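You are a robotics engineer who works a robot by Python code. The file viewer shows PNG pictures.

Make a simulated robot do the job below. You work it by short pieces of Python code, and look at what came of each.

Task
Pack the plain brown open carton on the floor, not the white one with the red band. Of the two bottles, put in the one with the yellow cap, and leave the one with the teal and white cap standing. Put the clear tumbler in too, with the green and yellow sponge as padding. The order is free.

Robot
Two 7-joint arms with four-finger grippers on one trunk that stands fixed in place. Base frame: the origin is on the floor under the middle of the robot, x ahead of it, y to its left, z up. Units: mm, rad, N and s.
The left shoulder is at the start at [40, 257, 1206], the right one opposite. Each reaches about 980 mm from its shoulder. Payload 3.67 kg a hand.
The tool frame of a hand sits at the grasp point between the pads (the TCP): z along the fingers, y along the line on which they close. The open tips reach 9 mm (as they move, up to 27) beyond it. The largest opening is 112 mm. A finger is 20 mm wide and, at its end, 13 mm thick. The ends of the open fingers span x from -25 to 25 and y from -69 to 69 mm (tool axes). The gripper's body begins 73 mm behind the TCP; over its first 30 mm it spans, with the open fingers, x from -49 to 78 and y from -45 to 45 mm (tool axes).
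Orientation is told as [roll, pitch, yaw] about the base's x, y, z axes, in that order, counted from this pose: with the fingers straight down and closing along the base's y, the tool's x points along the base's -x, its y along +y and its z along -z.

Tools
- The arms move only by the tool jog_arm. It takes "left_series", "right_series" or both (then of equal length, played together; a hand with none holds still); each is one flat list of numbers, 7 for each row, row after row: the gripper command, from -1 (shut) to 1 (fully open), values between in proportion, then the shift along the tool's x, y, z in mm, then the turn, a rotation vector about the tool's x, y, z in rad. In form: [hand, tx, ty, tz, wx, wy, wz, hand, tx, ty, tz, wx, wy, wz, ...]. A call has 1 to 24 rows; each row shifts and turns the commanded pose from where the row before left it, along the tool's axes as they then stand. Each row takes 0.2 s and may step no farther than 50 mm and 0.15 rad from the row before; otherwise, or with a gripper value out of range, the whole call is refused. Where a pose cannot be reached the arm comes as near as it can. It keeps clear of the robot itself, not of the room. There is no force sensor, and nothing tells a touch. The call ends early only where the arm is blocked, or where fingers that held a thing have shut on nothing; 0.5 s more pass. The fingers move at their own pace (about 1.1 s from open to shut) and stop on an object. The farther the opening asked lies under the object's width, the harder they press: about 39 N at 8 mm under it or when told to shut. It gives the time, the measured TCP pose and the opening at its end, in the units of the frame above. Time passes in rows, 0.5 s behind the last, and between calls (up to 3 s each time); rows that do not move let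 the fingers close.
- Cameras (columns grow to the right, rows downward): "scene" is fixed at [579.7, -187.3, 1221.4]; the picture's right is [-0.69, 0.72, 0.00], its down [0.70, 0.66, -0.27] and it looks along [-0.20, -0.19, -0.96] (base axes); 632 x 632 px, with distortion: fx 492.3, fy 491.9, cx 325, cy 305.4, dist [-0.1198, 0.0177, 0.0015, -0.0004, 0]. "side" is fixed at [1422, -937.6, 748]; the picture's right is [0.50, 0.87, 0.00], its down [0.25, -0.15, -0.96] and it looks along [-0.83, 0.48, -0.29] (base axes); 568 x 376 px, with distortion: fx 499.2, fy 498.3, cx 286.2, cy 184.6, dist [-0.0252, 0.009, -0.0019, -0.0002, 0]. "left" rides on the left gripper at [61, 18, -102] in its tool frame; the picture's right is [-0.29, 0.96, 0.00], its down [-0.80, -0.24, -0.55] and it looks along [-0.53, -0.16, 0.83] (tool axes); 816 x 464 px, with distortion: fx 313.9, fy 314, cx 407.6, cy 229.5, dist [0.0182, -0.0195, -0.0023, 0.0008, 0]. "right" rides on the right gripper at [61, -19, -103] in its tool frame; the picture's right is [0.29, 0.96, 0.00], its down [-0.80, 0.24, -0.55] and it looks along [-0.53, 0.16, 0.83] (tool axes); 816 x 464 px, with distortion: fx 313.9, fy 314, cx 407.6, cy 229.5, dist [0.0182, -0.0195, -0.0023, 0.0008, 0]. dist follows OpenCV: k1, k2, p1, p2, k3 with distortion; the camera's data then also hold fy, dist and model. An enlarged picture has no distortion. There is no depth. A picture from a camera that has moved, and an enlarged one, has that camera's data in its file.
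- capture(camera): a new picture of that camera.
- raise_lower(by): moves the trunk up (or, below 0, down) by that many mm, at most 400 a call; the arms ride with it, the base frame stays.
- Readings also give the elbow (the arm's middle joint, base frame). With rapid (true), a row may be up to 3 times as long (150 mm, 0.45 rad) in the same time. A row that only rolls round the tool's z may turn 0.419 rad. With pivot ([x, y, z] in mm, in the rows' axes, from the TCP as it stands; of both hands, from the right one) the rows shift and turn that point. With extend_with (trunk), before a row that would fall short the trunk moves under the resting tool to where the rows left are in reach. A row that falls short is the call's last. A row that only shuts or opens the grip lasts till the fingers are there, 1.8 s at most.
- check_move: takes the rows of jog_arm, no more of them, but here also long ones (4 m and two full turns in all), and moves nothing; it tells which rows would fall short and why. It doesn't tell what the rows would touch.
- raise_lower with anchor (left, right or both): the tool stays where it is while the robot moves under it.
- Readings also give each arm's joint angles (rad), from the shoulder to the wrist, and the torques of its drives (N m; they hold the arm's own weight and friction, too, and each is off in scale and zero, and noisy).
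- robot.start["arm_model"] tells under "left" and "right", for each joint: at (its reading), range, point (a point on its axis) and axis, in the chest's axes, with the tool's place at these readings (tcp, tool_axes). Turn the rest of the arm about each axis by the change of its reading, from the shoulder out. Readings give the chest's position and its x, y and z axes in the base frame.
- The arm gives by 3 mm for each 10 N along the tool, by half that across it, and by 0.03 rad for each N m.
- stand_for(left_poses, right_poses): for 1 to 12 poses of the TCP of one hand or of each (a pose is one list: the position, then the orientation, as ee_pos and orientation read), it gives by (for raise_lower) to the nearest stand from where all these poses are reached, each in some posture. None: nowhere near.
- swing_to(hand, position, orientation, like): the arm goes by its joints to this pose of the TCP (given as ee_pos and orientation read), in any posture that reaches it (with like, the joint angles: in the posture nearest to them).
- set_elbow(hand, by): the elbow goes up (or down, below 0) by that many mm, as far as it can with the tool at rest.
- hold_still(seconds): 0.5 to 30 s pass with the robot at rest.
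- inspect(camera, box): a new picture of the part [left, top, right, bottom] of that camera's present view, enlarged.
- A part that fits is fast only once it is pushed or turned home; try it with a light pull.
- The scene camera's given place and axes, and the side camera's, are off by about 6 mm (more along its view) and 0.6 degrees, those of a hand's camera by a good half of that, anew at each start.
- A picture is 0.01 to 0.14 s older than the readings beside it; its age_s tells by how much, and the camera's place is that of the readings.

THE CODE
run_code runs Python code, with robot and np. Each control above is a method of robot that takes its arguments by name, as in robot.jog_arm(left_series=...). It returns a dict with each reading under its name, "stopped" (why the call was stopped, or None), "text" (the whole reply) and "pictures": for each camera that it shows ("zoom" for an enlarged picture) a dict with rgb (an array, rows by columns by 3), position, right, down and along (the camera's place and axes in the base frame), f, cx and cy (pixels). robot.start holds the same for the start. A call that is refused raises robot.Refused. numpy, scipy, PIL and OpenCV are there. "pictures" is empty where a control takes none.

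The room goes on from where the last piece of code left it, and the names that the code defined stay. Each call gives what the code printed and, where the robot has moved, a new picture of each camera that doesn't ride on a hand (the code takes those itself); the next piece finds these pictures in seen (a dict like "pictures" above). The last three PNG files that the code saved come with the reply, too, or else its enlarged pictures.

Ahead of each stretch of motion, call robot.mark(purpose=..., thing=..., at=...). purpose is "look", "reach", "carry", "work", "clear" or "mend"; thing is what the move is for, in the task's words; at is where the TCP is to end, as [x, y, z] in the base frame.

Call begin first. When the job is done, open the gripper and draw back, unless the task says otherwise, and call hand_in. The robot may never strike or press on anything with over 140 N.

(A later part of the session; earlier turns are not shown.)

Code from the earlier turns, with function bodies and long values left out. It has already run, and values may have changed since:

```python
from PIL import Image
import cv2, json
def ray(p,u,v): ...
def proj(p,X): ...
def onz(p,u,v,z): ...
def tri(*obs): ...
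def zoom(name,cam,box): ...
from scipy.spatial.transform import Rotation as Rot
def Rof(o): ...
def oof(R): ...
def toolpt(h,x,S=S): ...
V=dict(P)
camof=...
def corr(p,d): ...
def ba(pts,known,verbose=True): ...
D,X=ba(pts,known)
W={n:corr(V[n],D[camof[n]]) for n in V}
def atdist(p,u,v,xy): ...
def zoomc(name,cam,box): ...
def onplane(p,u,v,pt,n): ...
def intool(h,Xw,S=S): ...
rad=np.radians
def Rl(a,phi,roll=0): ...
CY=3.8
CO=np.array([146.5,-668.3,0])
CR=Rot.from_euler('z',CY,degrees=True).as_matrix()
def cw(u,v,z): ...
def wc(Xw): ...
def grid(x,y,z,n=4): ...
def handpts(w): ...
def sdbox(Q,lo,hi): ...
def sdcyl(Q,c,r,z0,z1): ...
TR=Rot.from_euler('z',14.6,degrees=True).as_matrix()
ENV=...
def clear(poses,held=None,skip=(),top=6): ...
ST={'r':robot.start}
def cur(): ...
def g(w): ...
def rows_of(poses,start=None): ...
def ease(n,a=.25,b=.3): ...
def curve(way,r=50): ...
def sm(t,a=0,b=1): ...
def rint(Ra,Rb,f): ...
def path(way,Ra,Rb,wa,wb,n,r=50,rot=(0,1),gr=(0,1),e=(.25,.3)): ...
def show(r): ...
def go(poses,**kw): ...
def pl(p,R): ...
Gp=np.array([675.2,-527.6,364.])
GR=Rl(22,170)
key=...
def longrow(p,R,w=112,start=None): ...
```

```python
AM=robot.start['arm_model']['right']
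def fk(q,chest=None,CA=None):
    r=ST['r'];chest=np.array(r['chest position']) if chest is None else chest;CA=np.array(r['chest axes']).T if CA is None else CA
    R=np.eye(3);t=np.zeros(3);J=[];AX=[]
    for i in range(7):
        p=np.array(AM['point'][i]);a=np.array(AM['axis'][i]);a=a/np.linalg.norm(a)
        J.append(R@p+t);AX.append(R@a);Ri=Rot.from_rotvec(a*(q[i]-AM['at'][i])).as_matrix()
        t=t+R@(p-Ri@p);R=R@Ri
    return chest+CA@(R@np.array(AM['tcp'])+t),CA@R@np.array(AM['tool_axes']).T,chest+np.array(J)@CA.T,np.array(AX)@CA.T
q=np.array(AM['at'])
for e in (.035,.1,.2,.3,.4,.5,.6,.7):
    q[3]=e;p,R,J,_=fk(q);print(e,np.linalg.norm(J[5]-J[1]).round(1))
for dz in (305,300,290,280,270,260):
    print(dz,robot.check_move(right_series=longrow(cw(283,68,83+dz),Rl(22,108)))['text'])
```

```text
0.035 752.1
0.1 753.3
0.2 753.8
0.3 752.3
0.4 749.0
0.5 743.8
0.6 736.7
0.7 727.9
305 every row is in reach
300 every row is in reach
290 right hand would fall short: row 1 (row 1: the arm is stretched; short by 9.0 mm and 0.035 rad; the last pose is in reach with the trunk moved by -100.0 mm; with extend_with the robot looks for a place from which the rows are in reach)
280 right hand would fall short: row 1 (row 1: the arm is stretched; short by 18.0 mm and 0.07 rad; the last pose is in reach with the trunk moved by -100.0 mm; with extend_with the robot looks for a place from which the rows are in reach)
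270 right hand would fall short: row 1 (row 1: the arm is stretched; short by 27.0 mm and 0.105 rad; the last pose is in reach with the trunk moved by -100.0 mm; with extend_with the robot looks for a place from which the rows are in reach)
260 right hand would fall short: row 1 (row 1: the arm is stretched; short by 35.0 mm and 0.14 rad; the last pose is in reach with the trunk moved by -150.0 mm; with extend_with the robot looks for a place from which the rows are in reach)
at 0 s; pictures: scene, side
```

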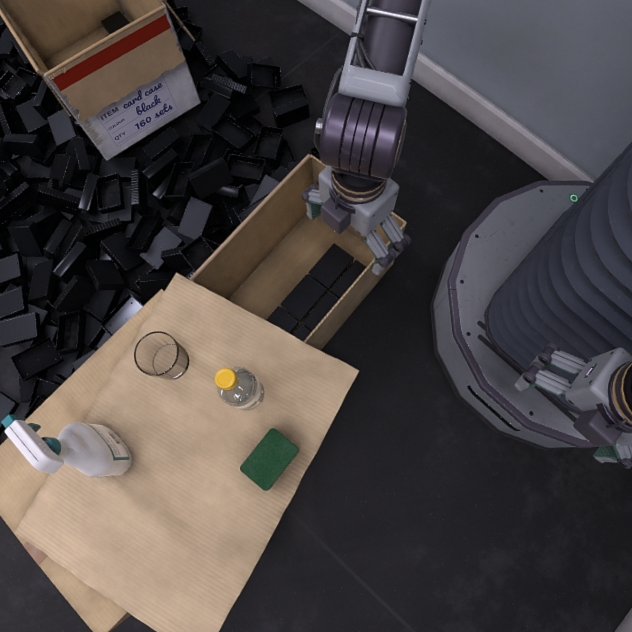

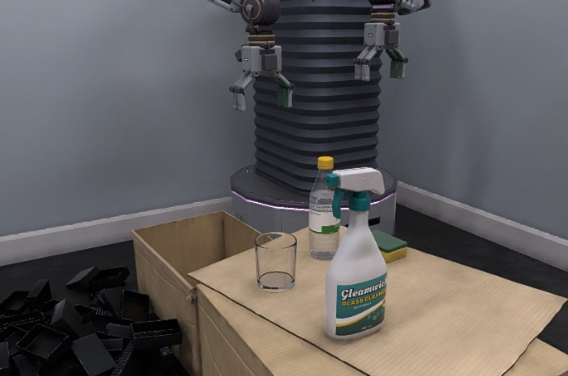

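```python
GR=Rl(25,170);pre=Gp-GR[:,2]*85
robot.mark(purpose='reach',thing='clear tumbler',at=Gp.tolist())
r=robot.raise_lower(by=-190,anchor='right');show(r);print(r['trunk travel left (down, up)'])
p,R=cur()
ps=path([p,pre+[0,0,136]],R,GR,112,112,10)
clear(ps);print(robot.check_move(right_series=rows_of(ps))['text'])
```

```text
stopped None
t 0.9
right_ee_pos [341.3, -375.0, 582.1]
right_orientation [0.001, 0.003, 0.003]
right_gripper_width 112.2
right_joint angles [-0.26, 0.92, -0.407, 1.841, 0.705, -1.199, 0.496]
right_joint torques [10.79, 16.8, 8.61, 10.06, -0.06, -0.02, -0.01]
right_elbow [10.0, -524.7, 973.5]
chest position [4.2, -1.1, 1196.7]
left_ee_pos [351.6, -13.6, 625.4]
[-318.0, 196.0]
[((72.1, 7), ('bottle', 'fing')), ((101.1, 8), ('bottle', 'knuck')), ((147.2, 9), ('spray', 'fing')), ((150.3, 9), ('bottle', 'body')), ((169.7, 9), ('spray', 'knuck')), ((174.4, 9), ('bottle', 'cam'))]
every row is in reach
at 1 s; pictures: scene, side
```

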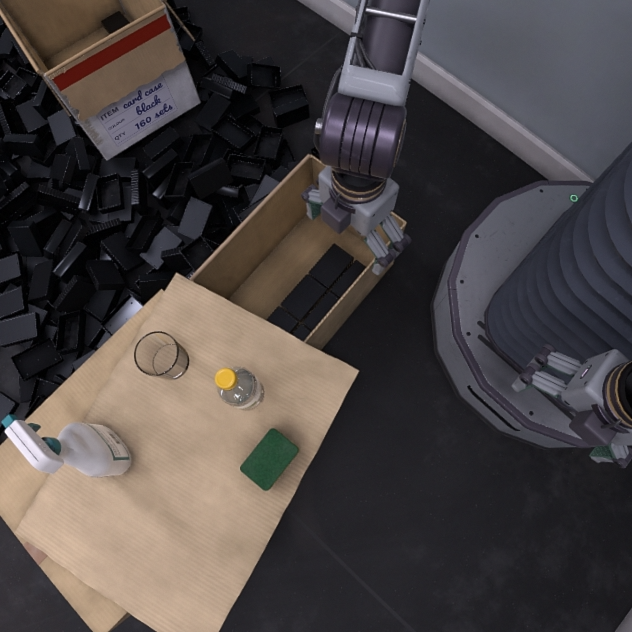

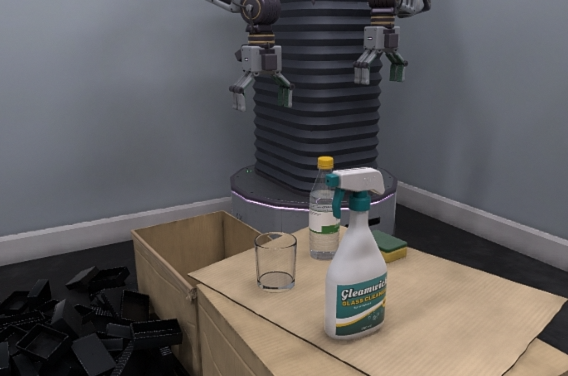

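```python
print(r['text'])
```

```text
t: 0.9
left_ee_pos: [351.6, -13.6, 625.4]
left_orientation: [0.001, 0.002, 0.002]
left_gripper_width: 111.8
left_joint angles: [0.171, 0.236, -0.967, 1.726, 0.274, -1.628, 0.976]
left_joint torques: [12.45, -6.69, 2.87, 11.21, -0.03, 0.18, -0.08]
left_elbow: [115.0, 314.9, 858.8]
left hand out of reach, approached as far as the arm can: row 1 (row 1: the arm would meet the robot's body; short by 181.0 mm and 0.0 rad)
right_ee_pos: [341.3, -375.0, 582.1]
right_orientation: [0.001, 0.003, 0.003]
right_gripper_width: 112.2
right_joint angles: [-0.26, 0.92, -0.407, 1.841, 0.705, -1.199, 0.496]
right_joint torques: [10.79, 16.8, 8.61, 10.06, -0.06, -0.02, -0.01]
right_elbow: [10.0, -524.7, 973.5]
trunk travel left (down, up): [-318.0, 196.0]
chest position: [4.2, -1.1, 1196.7]
chest axes: [[1.0, 0.0, -0.0025], [0.0, 1.0, 0.0016], [0.0025, -0.0016, 1.0]]
at 1 s; pictures: none, as the robot has not moved
```

```python
print('baseboard',[onz(W['left'],u,v,0) for u,v in [(718,0),(704,110)]],[onz(W['right'],u,v,0) for u,v in [(816,155),(695,280)]])
print('lamp',tri((W['left'],532,308),(W['right'],522,362)),onz(W['left'],555,285,20),onz(W['right'],505,352,20))
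print('base',tri((W['scene'],461.5,281.5),(W['right'],627,39)),tri((W['scene'],468.5,333.5),(W['right'],627,39)),tri((W['scene'],531,413),(W['right'],730,121),(W['z5'],728,12)))
print('bellows',[onz(W['scene'],u,v,285) for u,v in [(486,320),(520,375),(560,402)]])
def curL():
    r=ST['r'];return np.array(r['left_ee_pos'],float),Rof(r['left_orientation'])
p,R=curL()
for t in ([430,120,640],[430,200,660],[470,100,640]):
    print(t,robot.check_move(left_series=longrow(np.array(t,float),R,start=(p,R)))['text'], robot.stand_for(left_poses=[pl(np.array(t)-[0,0,318],R)],right_poses=[pl(Gp,GR)])['text'])
zoomc('t1','side',[200,0,568,260]);
```

```text
baseboard [array([426. , 577.1,   0. ]), array([642. , 585.8,   0. ])] [array([252.8, 578.8,   0. ]), array([648.8, 586.6,   0. ])]
lamp (array([943.1, 124. , 179.3]), [12.8, 12.8]) [1071.6  236.6   20. ] [1091.3  193.5   20. ]
base (array([ 235.9, -227. ,  412.2]), [14.6, 14.6]) (array([ 229.1, -145.9,  256.6]), [0.3, 0.3]) (array([267.6,  46.1, 256.4]), [0.1, 0.1, 0.1])
bellows [array([ 193.8, -138.6,  285. ]), array([234.1, -21.4, 285. ]), array([221.8,  69.2, 285. ])]
[430, 120, 640] every row is in reach by: -300.0
[430, 200, 660] every row is in reach by: -300.0
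[470, 100, 640] every row is in reach by: -300.0
t1 (377, 568, 3) 715.8 143.4 266.7
at 1 s; pictures: scene, side, t1.png
```

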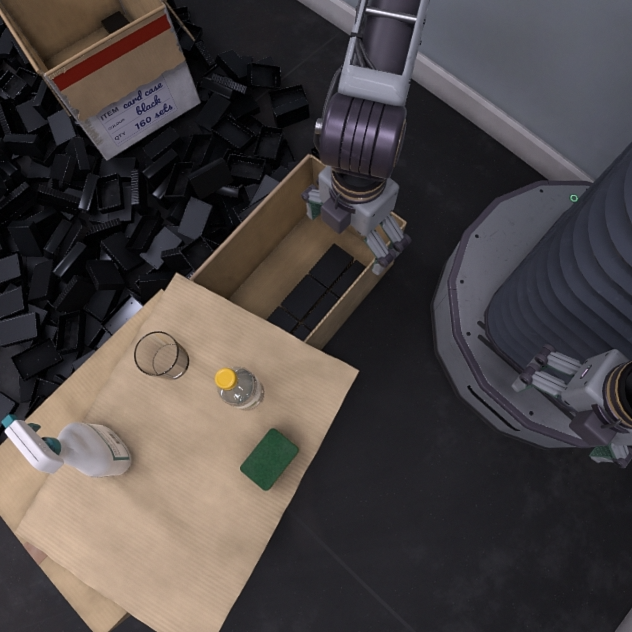

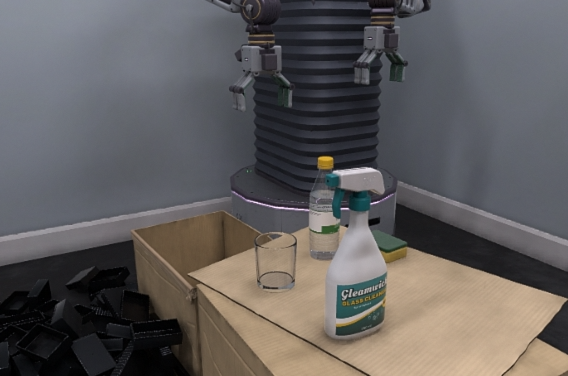

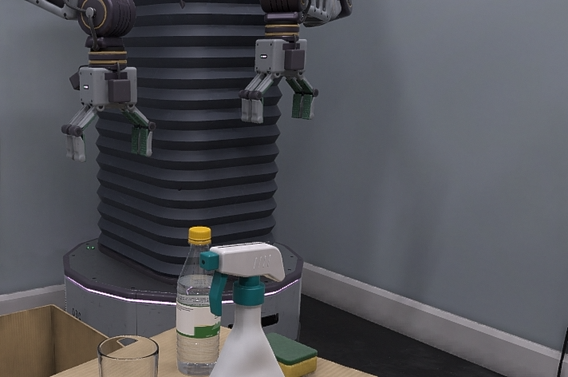

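```python
p,R=cur();ps=path([p,pre+[0,0,136]],R,GR,112,112,10)
pL,RL=curL();pls=path([pL,[460,60,640]],RL,RL,112,112,10)
rl=rows_of(pls,(pL,RL))
print(robot.check_move(left_series=rl,right_series=rows_of(ps))['text'])
robot.mark(purpose='reach',thing='clear tumbler',at=Gp.tolist())
r=go(ps,left_series=rl);print(r['trunk travel left (down, up)'],r['left_elbow'])
def cap(name,cam='right',save=True):
    p=robot.capture(camera=cam)['pictures'][cam];V[name]=p;camof[name]=cam;W[name]=corr(p,D[cam])
    if save: Image.fromarray(p['rgb']).save(name+'.png')
    return W[name]
cap('h1')
dn=r['trunk travel left (down, up)'][0]
r=robot.raise_lower(by=dn+136,anchor='right');ST['r']=r;print(r['text'])
```

```text
every row is in reach
stopped None
t 3.9
right_ee_pos [640.4, -521.1, 580.0]
right_orientation [0.0, -0.441, -0.176]
right_gripper_width 112.2
right_joint angles [0.382, 0.616, -0.391, 0.951, 0.686, -0.796, 0.117]
right_joint torques [25.63, 17.81, 7.74, 10.26, 0.02, 0.33, -0.07]
right_elbow [174.9, -449.1, 935.1]
chest position [5.0, -2.1, 1195.8]
left_ee_pos [459.0, 60.5, 642.0]
err [0.6 0.3 3. ] [-0.  -0.3 -0.1]
[-318.0, 196.0] [164.1, 333.3, 875.1]
t: 7.1
left_ee_pos: [459.2, 59.4, 461.6]
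left_orientation: [0.001, 0.002, 0.0]
left_gripper_width: 111.8
left_joint angles: [0.312, 0.297, -0.82, 1.614, 0.426, -1.614, 0.794]
left_joint torques: [16.58, -3.78, 4.59, 11.08, -0.04, 0.01, -0.04]
left_elbow: [164.5, 337.1, 695.6]
right_ee_pos: [640.0, -522.1, 580.8]
right_orientation: [0.0, -0.441, -0.177]
right_gripper_width: 112.2
right_joint angles: [0.316, 0.853, -0.288, 1.445, 0.761, -1.157, 0.293]
right_joint torques: [24.68, 22.06, 11.51, 10.18, -0.24, 0.42, -0.11]
right_elbow: [143.5, -514.9, 799.0]
trunk travel left (down, up): [-136.0, 378.0]
chest position: [3.3, -2.2, 1014.5]
chest axes: [[1.0, 0.0, -0.0039], [0.0, 1.0, 0.0016], [0.0039, -0.0016, 1.0]]
at 7 s; pictures: scene, side, h1.png
```

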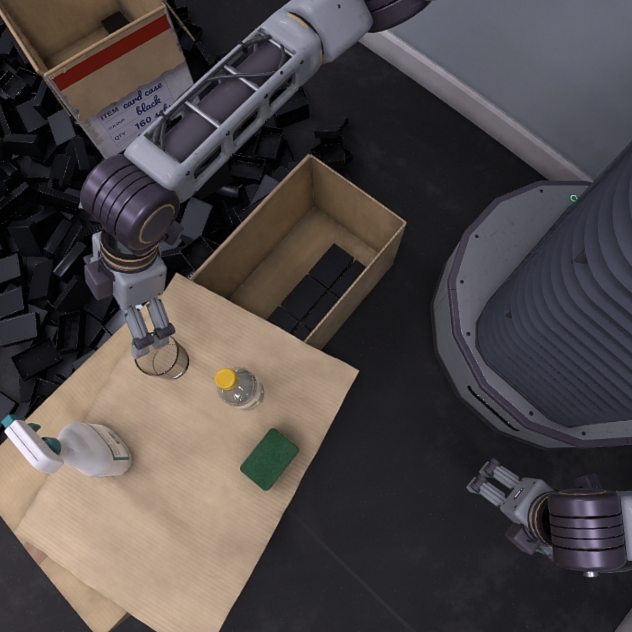

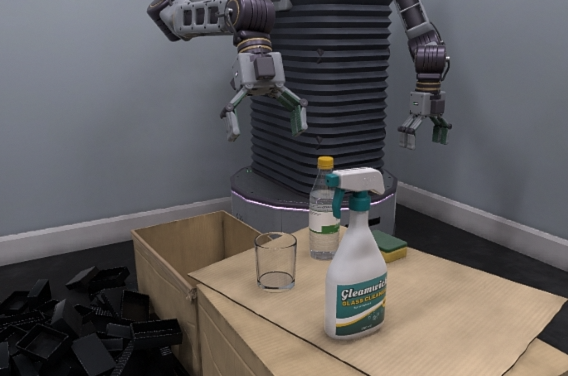

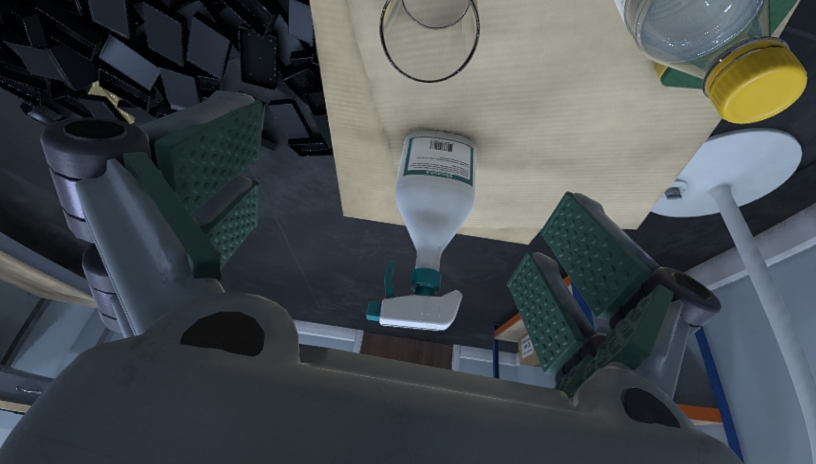

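```python
def circ(c,r,z): t=np.linspace(0,2*np.pi,40);return np.stack([c[0]+r*np.cos(t),c[1]+r*np.sin(t),z+0*t],1)
def over(name,lines,scale=1):
    p=W[name];im=cv2.resize(np.ascontiguousarray(p['rgb']),None,fx=scale,fy=scale,interpolation=cv2.INTER_CUBIC)
    for L in lines:
        L=np.array(L,float)
        if len(L)<30: L=np.vstack([np.linspace(a,b,12) for a,b in zip(L[:-1],L[1:])])
        Q=L-p['position'];ok=(Q@p['along'])/np.linalg.norm(Q,axis=1)>.55
        if not ok.any(): continue
        for u,v in proj(p,L[ok]): cv2.circle(im,(int(round((u+.5)*scale-.5)),int(round((v+.5)*scale-.5))),1,(255,0,0),-1)
    Image.fromarray(im).save(name+'.png')
def rect(u0,u1,v0,v1,z): return [cw(u0,v0,z),cw(u1,v0,z),cw(u1,v1,z),cw(u0,v1,z),cw(u0,v0,z)]
cartonL=[rect(0,387,0,264,242),rect(0,387,0,264,6),rect(60,388,121,264,38)]
p,R=cur();clear([(p-[0,0,d],R,112) for d in np.linspace(0,136,6)])
robot.mark(purpose='reach',thing='clear tumbler',at=Gp.tolist())
r=robot.raise_lower(by=-136);ST['r']=r;print(r['text'])
cap('h2');over('h2',[circ(Gp,40,379.6),circ(Gp,35.5,287),circ([614.5,-376],16,504),circ([614.5,-376],32,420)],2)
zoomc('c1','scene',[170,140,430,400]);over('c1',cartonL)
over('h1',[circ(Gp,40,379.6),circ(Gp,35.5,287),circ([614.5,-376],16,504),circ([614.5,-376],32,420)],2)
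```

```text
[((33.7, 5), ('bottle', 'knuck')), ((41.3, 5), ('bottle', 'fing')), ((59.5, 5), ('glass', 'fing')), ((81.3, 5), ('bottle', 'body')), ((99.2, 5), ('glass', 'knuck')), ((117.1, 5), ('bottle', 'cam'))]
t: 9.3
left_ee_pos: [460.0, 59.5, 325.2]
left_orientation: [0.001, 0.002, 0.002]
left_gripper_width: 111.8
left_joint angles: [0.314, 0.297, -0.822, 1.613, 0.426, -1.613, 0.794]
left_joint torques: [16.83, -3.05, 4.76, 10.78, -0.08, 0.13, -0.04]
left_elbow: [168.3, 335.2, 560.7]
right_ee_pos: [641.0, -521.4, 446.8]
right_orientation: [0.0, -0.441, -0.177]
right_gripper_width: 112.2
right_joint angles: [0.319, 0.853, -0.291, 1.443, 0.763, -1.157, 0.291]
right_joint torques: [25.0, 21.3, 11.23, 9.61, -0.36, 0.46, -0.07]
right_elbow: [145.6, -512.8, 665.4]
trunk travel left (down, up): [0.0, 514.0]
chest position: [2.7, -0.8, 880.6]
chest axes: [[1.0, 0.0, -0.0037], [0.0, 1.0, 0.0016], [0.0037, -0.0016, 1.0]]
c1 (632, 632, 3) 1167.6 377.5 403.9
at 9 s; pictures: scene, side, h2.png, c1.png, h1.png
```

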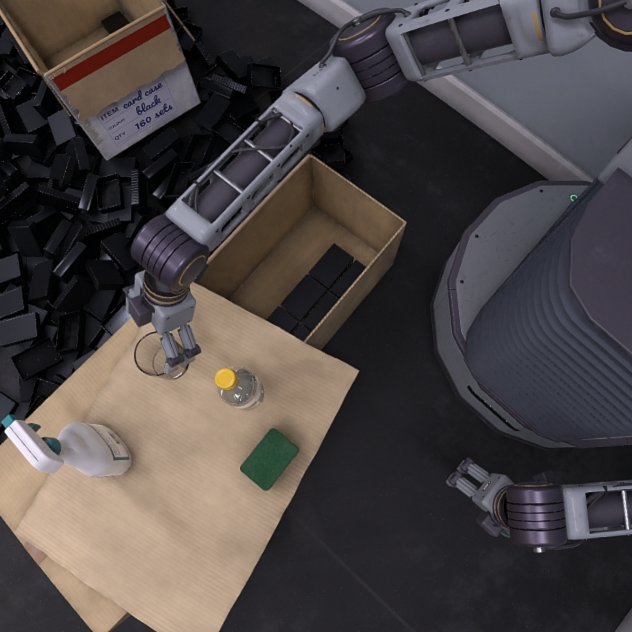

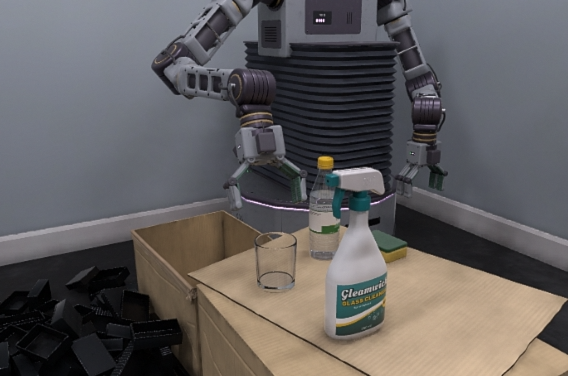

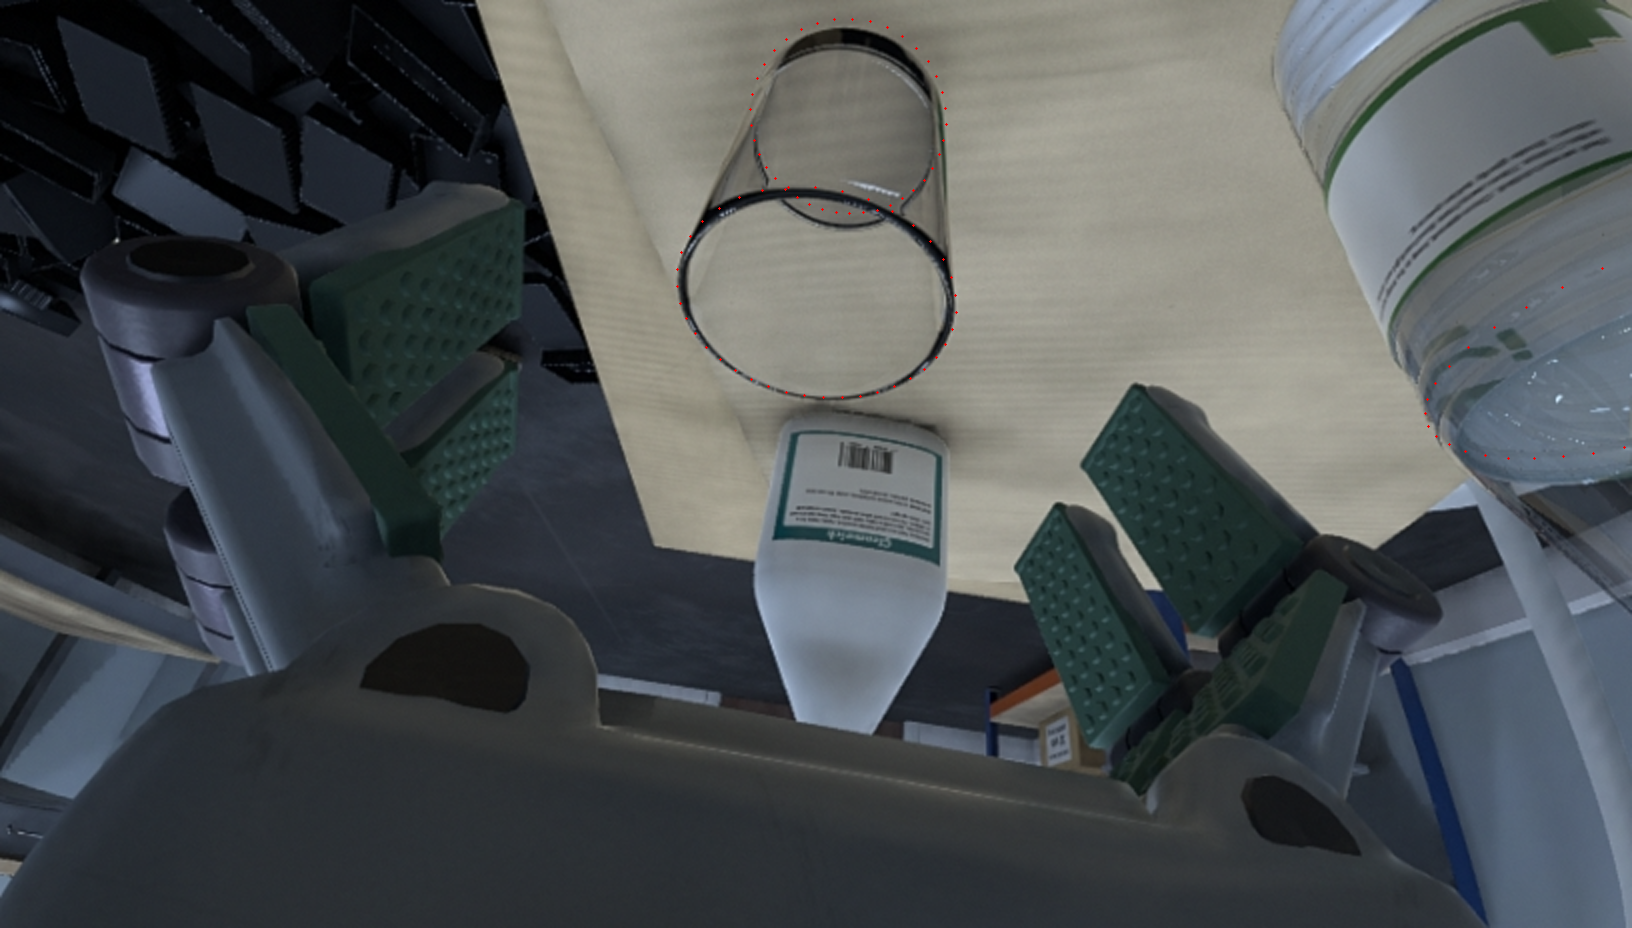

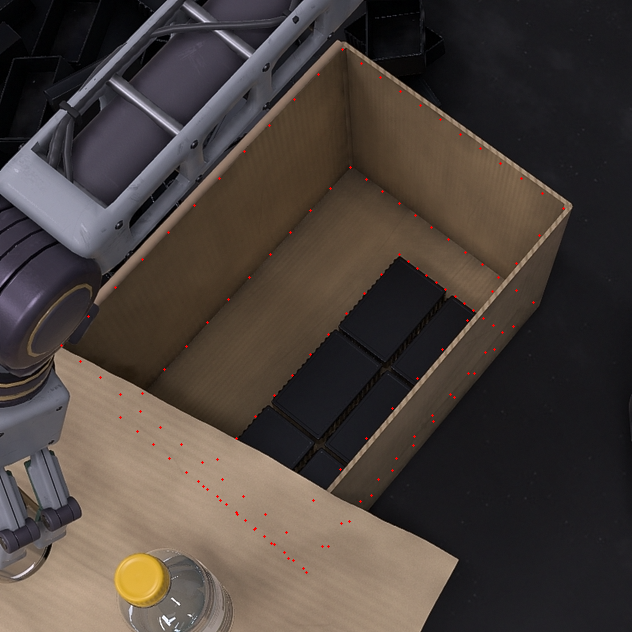

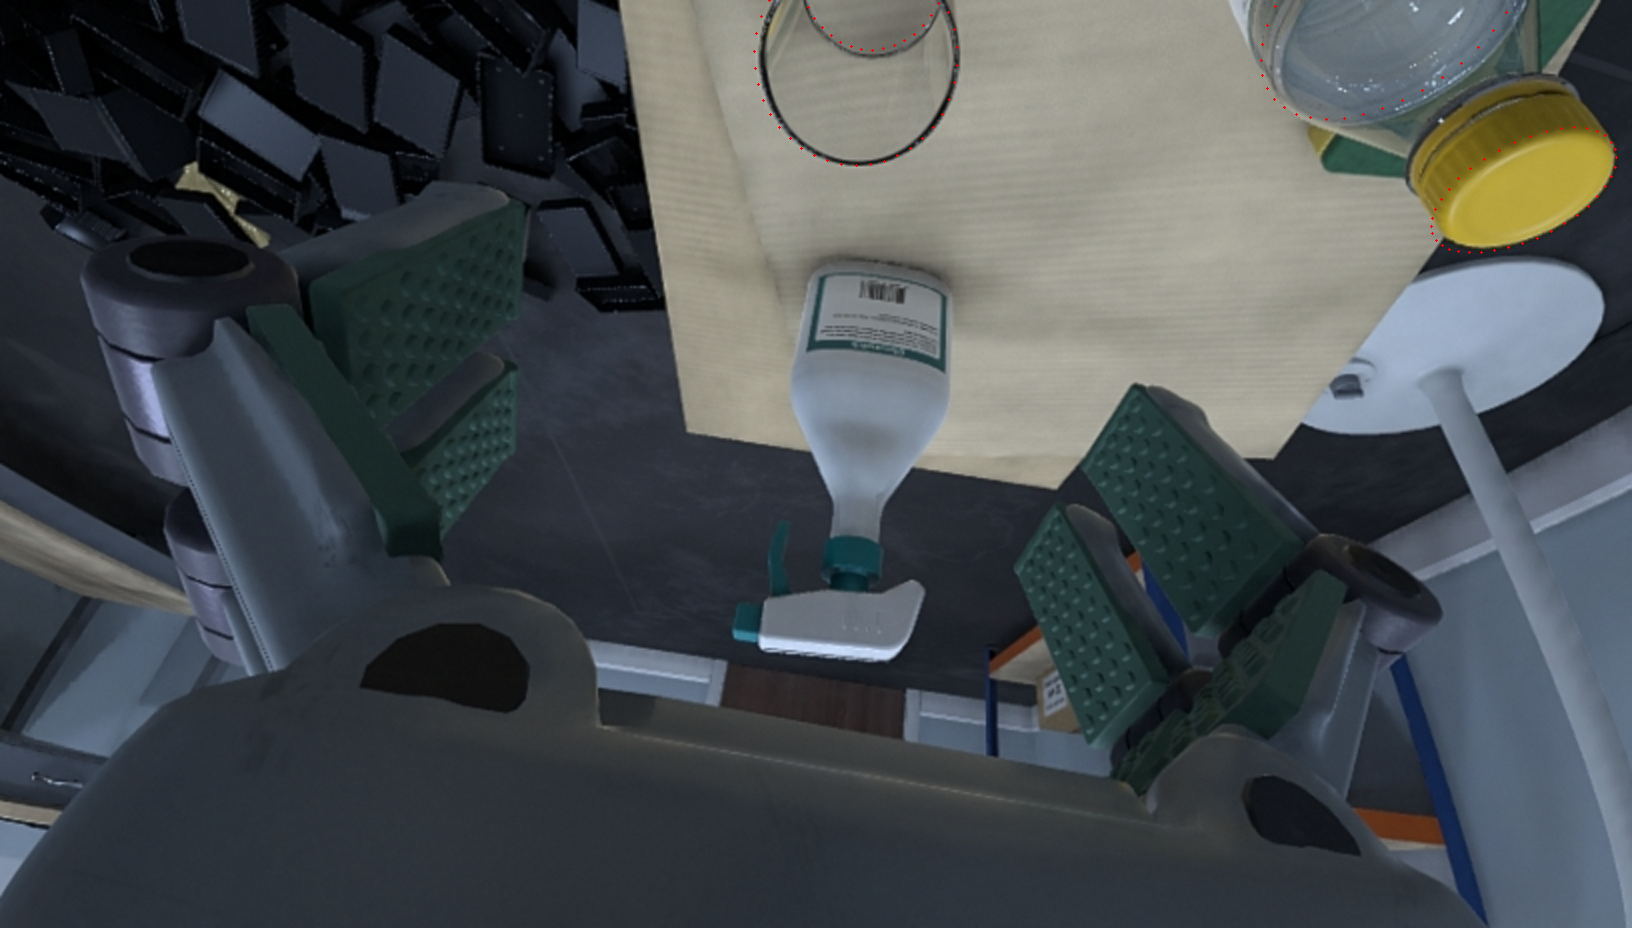

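```python
def chain(keys,start=None):
    s=start or cur();rows=[]
    for p,R in keys: rows+=longrow(np.array(p,float),R,start=s);s=(np.array(p,float),R)
    t=robot.check_move(right_series=rows)['text'];print(t);return t
GR2=Rl(25,110);Gq=cw(283,69,83)
t=chain([(Gp,GR),(Gp+[0,0,45],GR),(Gq+[0,0,320],GR2),(Gq,GR2),(Gq-[0,0,10],GR2)])
assert t.startswith('every')
p,R=cur();ps=path([p,Gp],R,GR,112,100,6,gr=(.3,1),e=(.3,.5));clear(ps)
robot.mark(purpose='reach',thing='clear tumbler',at=Gp.tolist())
go(ps+[(Gp,GR,74)])
cap('h3');over('h3',[circ(Gp,40,379.6),circ(Gp,35.5,287)],2)
zoomc('t2','side',[220,170,360,300]);
```

```text
every row is in reach
[((9.9, 5), ('glass', 'fing')), ((18.7, 5), ('glass', 'knuck')), ((31.9, 1), ('bottle', 'knuck')), ((40.6, 0), ('bottle', 'fing')), ((42.2, 5), ('glass', 'body')), ((53.4, 5), ('table', 'fing'))]
stopped None
t 11.6
right_ee_pos [673.9, -526.7, 361.5]
right_orientation [0.005, -0.432, -0.173]
right_gripper_width 77.6
right_joint angles [0.454, 0.695, -0.374, 1.1, 0.717, -1.0, 0.154]
right_joint torques [27.03, 18.82, 9.2, 11.57, -0.08, 0.41, -0.02]
right_elbow [186.8, -472.0, 648.6]
chest position [3.0, -0.8, 880.6]
left_ee_pos [457.7, 60.1, 324.6]
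err [-1.3  0.9 -2.5] [0.3 0.2 0.2]
t2 (377, 568, 3) 1439.0 272.9 42.1
at 12 s; pictures: scene, side, h3.png, t2.png
```

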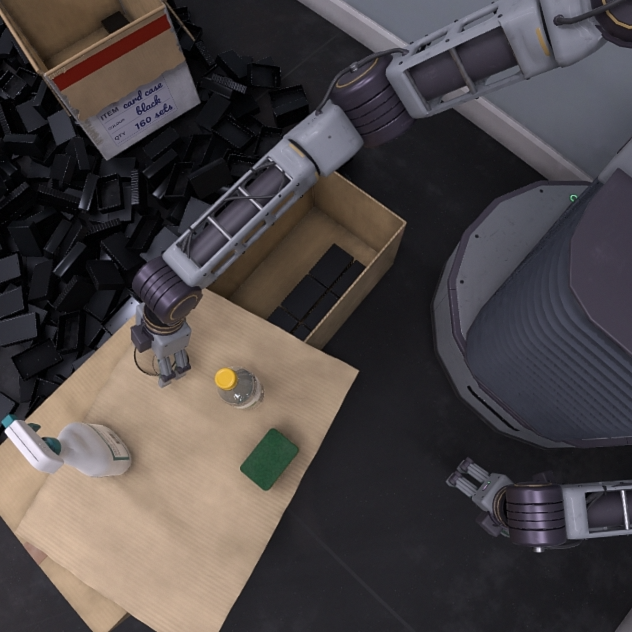

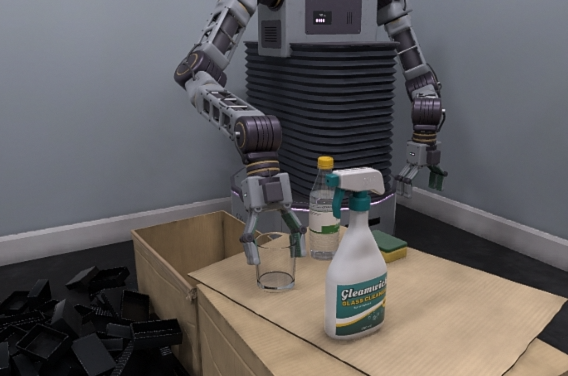

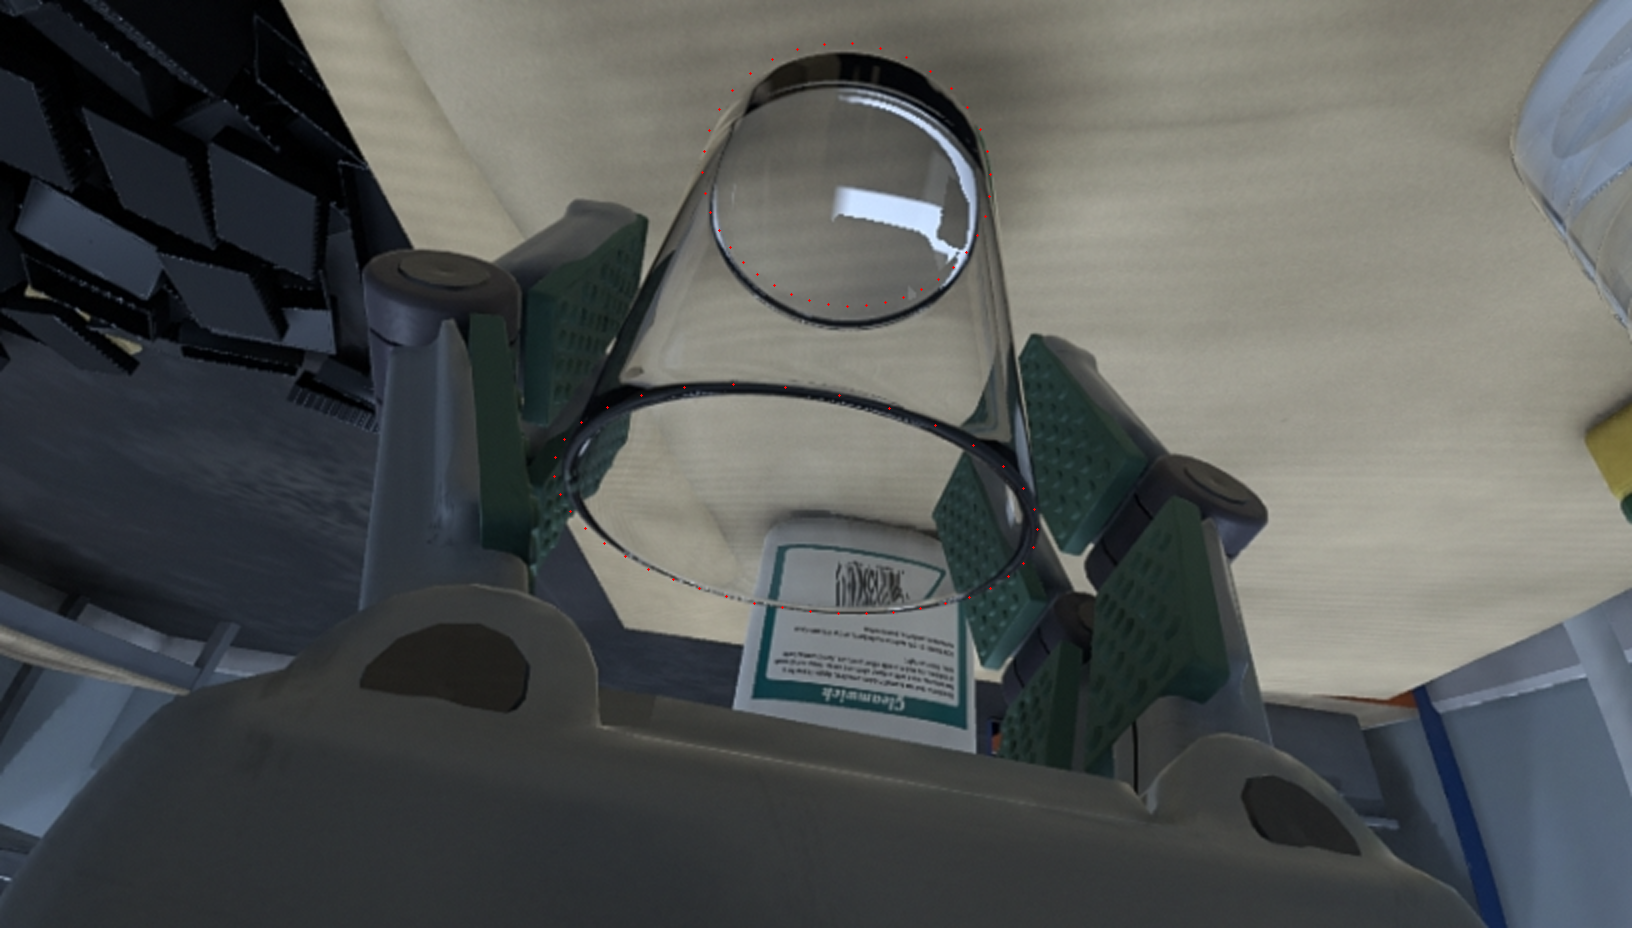

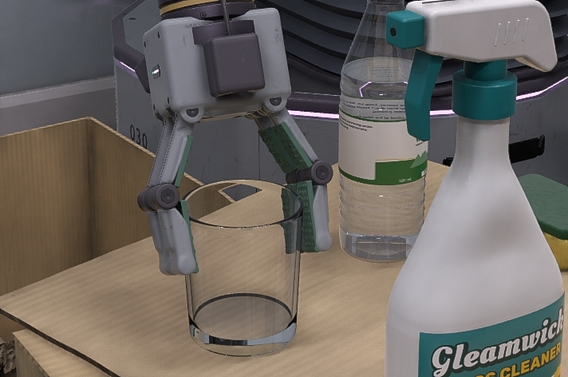

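```python
p,R=cur();Gc=np.array([675.2,-527.0]);
glassT=(np.vstack([circ(Gc,39.5,379.6),circ(Gc,37.5,333),circ(Gc,35,287)])-p)@R
gbT=R.T@(np.array([*Gc,287])-p);Rg=R.copy()
GR2=Rot.from_euler('z',-60,degrees=True).as_matrix()@R
Gb=cw(283,68,6);Gq=Gb-GR2@gbT;print(Gq)
ps=path([p,p+[0,0,50],[Gq[0],Gq[1],p[2]+50],Gq+[0,0,30]],R,GR2,74,74,20,r=(40,90),rot=(.1,.7),e=(.2,.3))
clear(ps[2:],held=glassT,skip=('glass',),top=9)
t=robot.check_move(right_series=rows_of(ps))['text'];print(t);assert t.startswith('every')
robot.mark(purpose='carry',thing='clear tumbler',at=Gq.tolist())
go(ps)
p,R=cur();Lg=glassT@R.T+p
cap('h4');over('h4',[Lg[:40],Lg[80:]]+cartonL,2)
zoomc('c2','scene',[170,140,430,400]);over('c2',[Lg[:40],Lg[80:]])
```

```text
[ 424.  -580.4   80.5]
[((18.1, 17), ('cases', 'held')), ((24.4, 11), ('wall-y', 'fing')), ((28.5, 11), ('wall-y', 'held')), ((34.5, 10), ('table', 'knuck')), ((36.0, 17), ('wall-y', 'knuck')), ((39.1, 9), ('table', 'fing')), ((39.5, 0), ('table', 'held')), ((43.8, 12), ('wall+x', 'knuck')), ((47.2, 11), ('wall+x', 'fing'))]
every row is in reach
stopped None
t 16.4
right_ee_pos [423.4, -581.1, 110.7]
right_orientation [0.0, -0.434, -1.22]
right_gripper_width 77.6
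right_joint angles [0.061, 0.487, -0.204, 0.887, 0.08, -0.784, 1.381]
right_joint torques [16.62, 19.91, 5.79, 10.48, -0.77, 0.06, -0.02]
right_elbow [88.9, -412.9, 569.7]
chest position [2.5, -2.2, 878.5]
left_ee_pos [457.7, 60.0, 324.5]
err [-0.6 -0.7  0.2] [-0.2  0.2 -0.1]
c2 (632, 632, 3) 1167.6 377.5 403.9
at 16 s; pictures: scene, side, h4.png, c2.png
```

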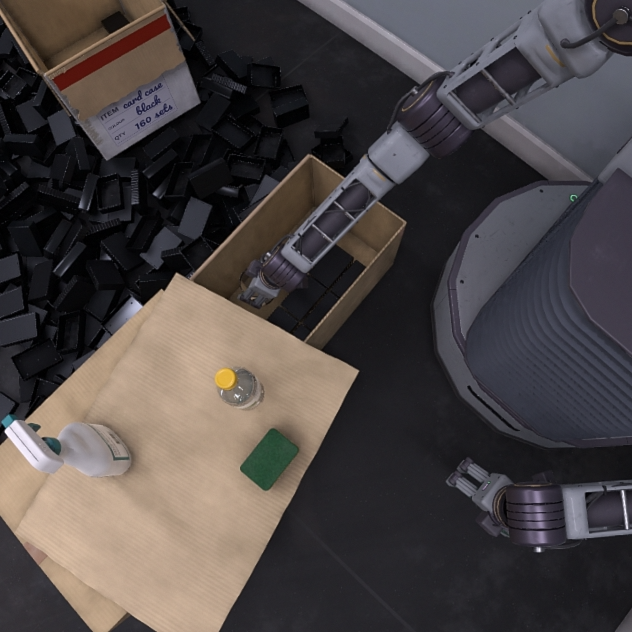

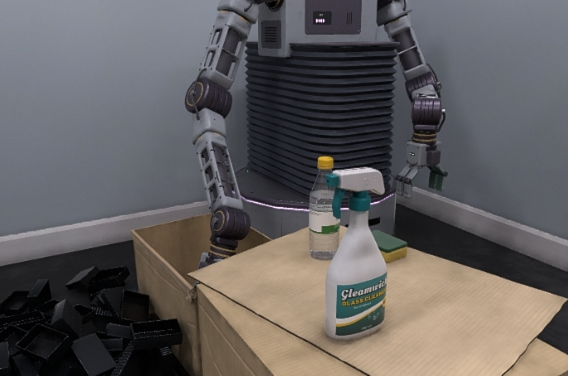

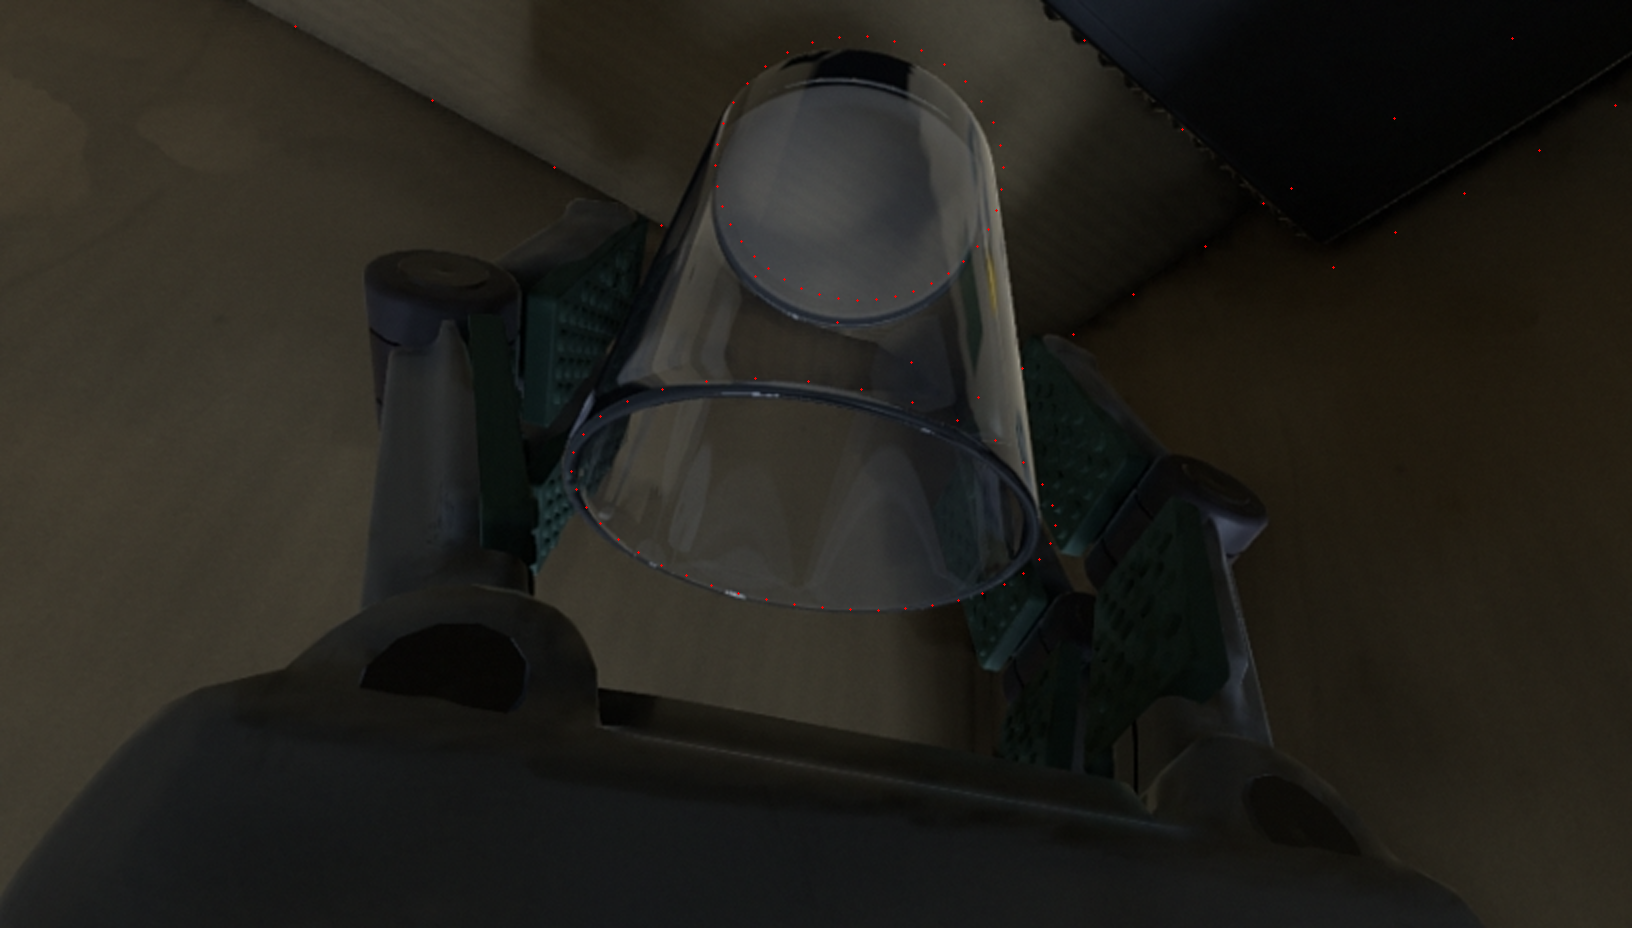

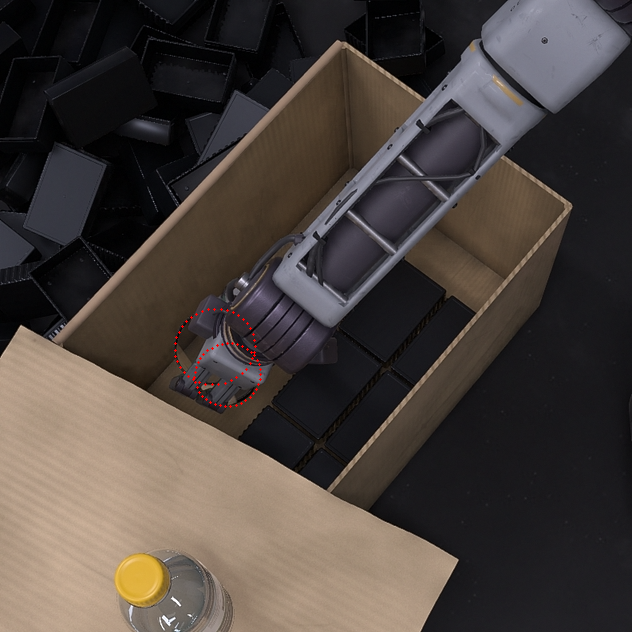

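```python
p,R=cur();tq=Gq+[0,0,-2]
ps=path([p,tq],R,GR2,74,74,5,e=(.2,.8))
robot.mark(purpose='carry',thing='clear tumbler',at=tq.tolist())
go(ps)
p,R=cur();Lg=glassT@R.T+p
def bright(name,gam=.6): W[name]['rgb']=(255*(W[name]['rgb']/255.)**gam).astype(np.uint8)
cap('h5');bright('h5');over('h5',[Lg[:40],Lg[80:]]+cartonL,2)
```

```text
stopped None
t 17.7
right_ee_pos [425.2, -580.8, 78.4]
right_orientation [0.012, -0.436, -1.224]
right_gripper_width 77.6
right_joint angles [0.173, 0.429, -0.227, 0.649, 0.035, -0.644, 1.386]
right_joint torques [17.93, 18.02, 4.32, 9.0, -0.96, 0.03, -0.05]
right_elbow [127.5, -396.0, 568.4]
chest position [2.6, -2.1, 878.5]
left_ee_pos [457.7, 60.0, 324.5]
err [ 1.2 -0.4 -0.1] [-0.1 -0.4 -0. ]
at 18 s; pictures: scene, side, h5.png
```

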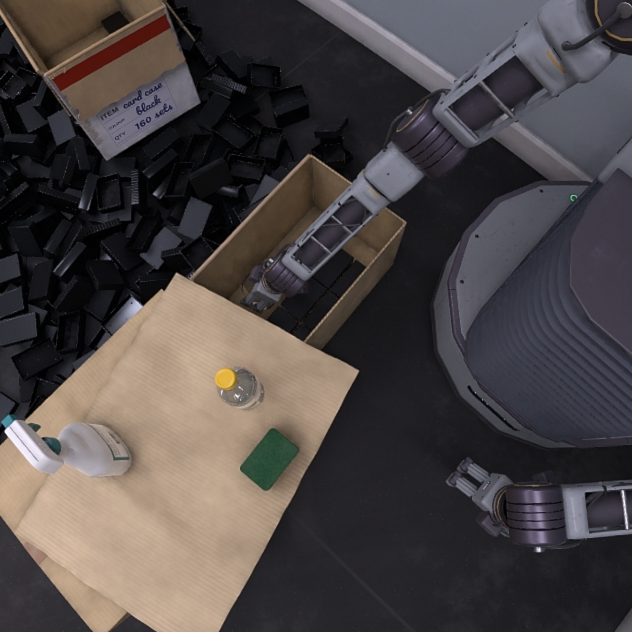

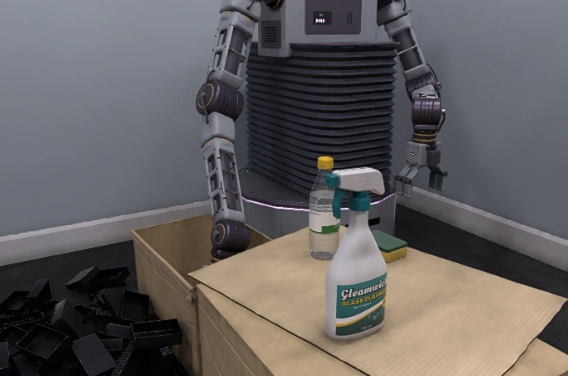

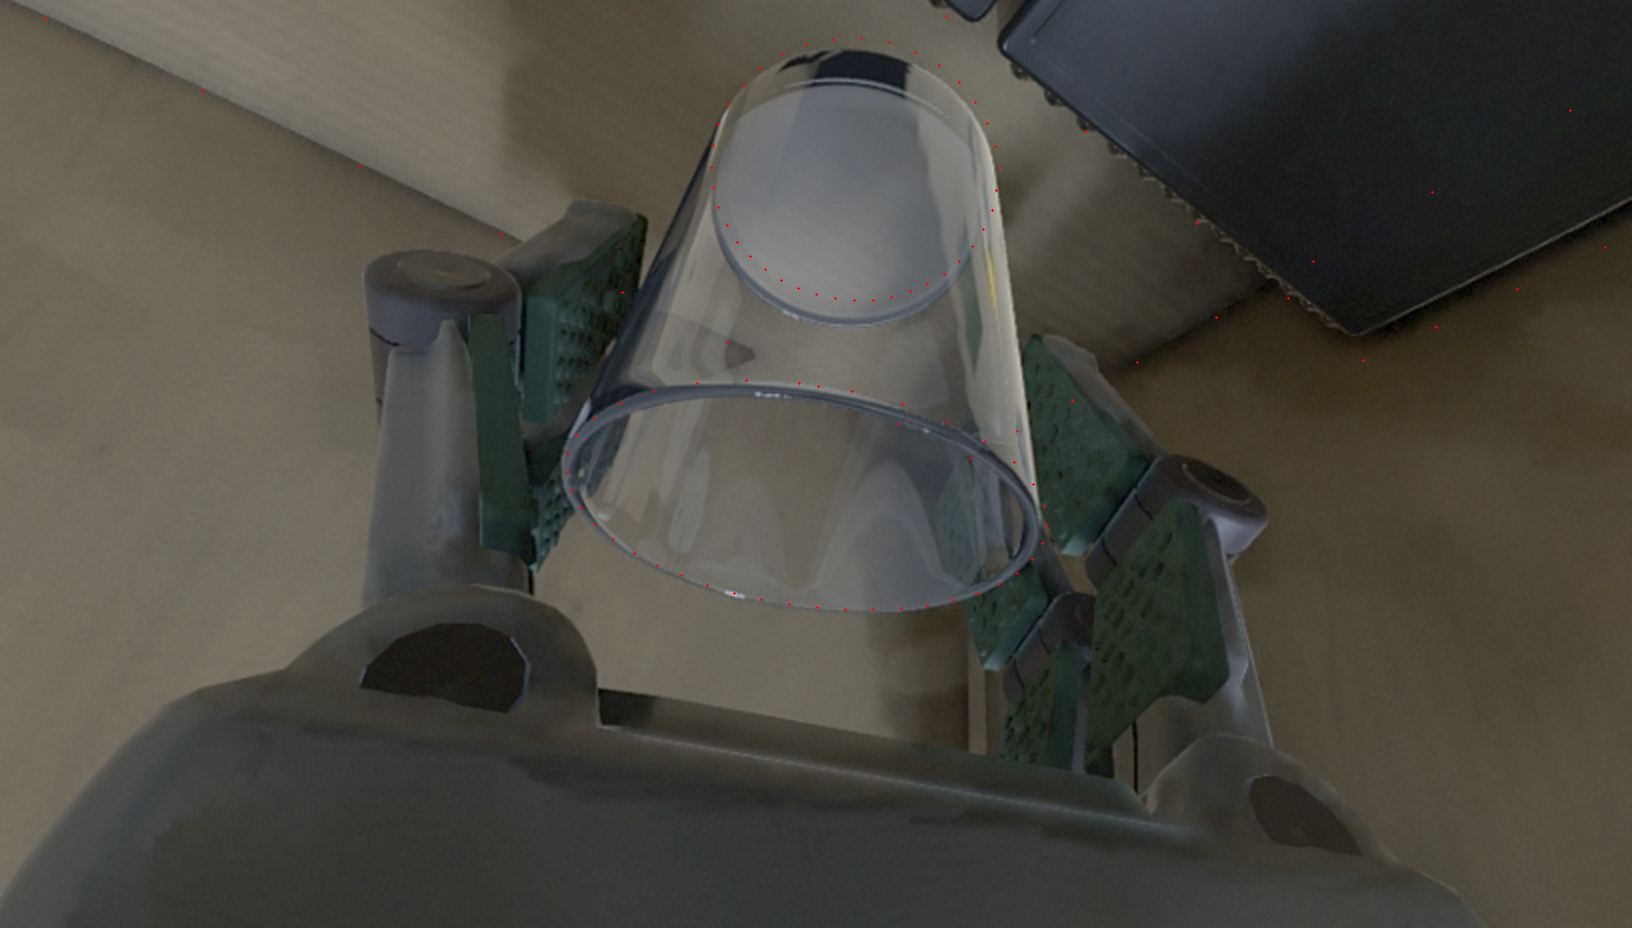

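```python
def edgeplane(n,a,b):
    o,r1=ray(W[n],*a);_,r2=ray(W[n],*b);N=np.cross(r1,r2);N/=np.linalg.norm(N);return wc(o),N@CR
E={'h5':edgeplane('h5',(0,1),(260,119.5)),'h4':edgeplane('h4',(124,0),(330,112)),'c1':edgeplane('c1',(150,388),(351,170)),'z5':edgeplane('z5',(215,106),(397,323)),'z6':edgeplane('z6',(293,226),(288,0))}
for k,(o,N) in E.items(): print(k,[round(float(o[1]-(N[0]*(200-o[0])+N[2]*(z-o[2]))/N[1]),1) for z in (0,3,6,9)])
def grey(n): return cv2.cvtColor(V[n]['rgb'],cv2.COLOR_RGB2GRAY).astype(np.float32)
for box in [(380,18,480,50),(340,185,440,210),(380,290,480,312),(180,120,260,150)]:
    a,b=[grey(n)[box[1]:box[3],box[0]:box[2]].copy() for n in('h4','h5')]
    print(cv2.phaseCorrelate(a,b,cv2.createHanningWindow(a.shape[::-1],cv2.CV_32F)))
print('case corner',tri((W['h5'],678,168),(W['h4'],661,121),(W['z6'],402,256)),tri((W['h5'],499,23),(W['z6'],405,150),(W['c1'],268,408)))
```

```text
h5 [-5.7, -2.4, 1.0, 4.4]
h4 [-5.1, -2.3, 0.4, 3.1]
c1 [0.9, 2.0, 3.1, 4.2]
z5 [-4.9, -2.2, 0.5, 3.2]
z6 [-0.7, 0.4, 1.6, 2.8]
((-0.7732985879492702, 0.0726965329381315), 0.8687054935097694)
((1.638039719670715, 0.03352787267747814), 0.7363329154968262)
((-0.06897797863532418, 0.024208329006073726), 0.6413162839412689)
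((0.04583700515533451, 0.00188230791967392), 0.8657179085413614)
case corner (array([ 525.2, -520.8,   30.7]), [1.1, 1.2, 1.4]) (array([ 419.4, -529.5,   28.3]), [1.2, 1.3, 2.5])
at 18 s; pictures: none, as the robot has not moved
```

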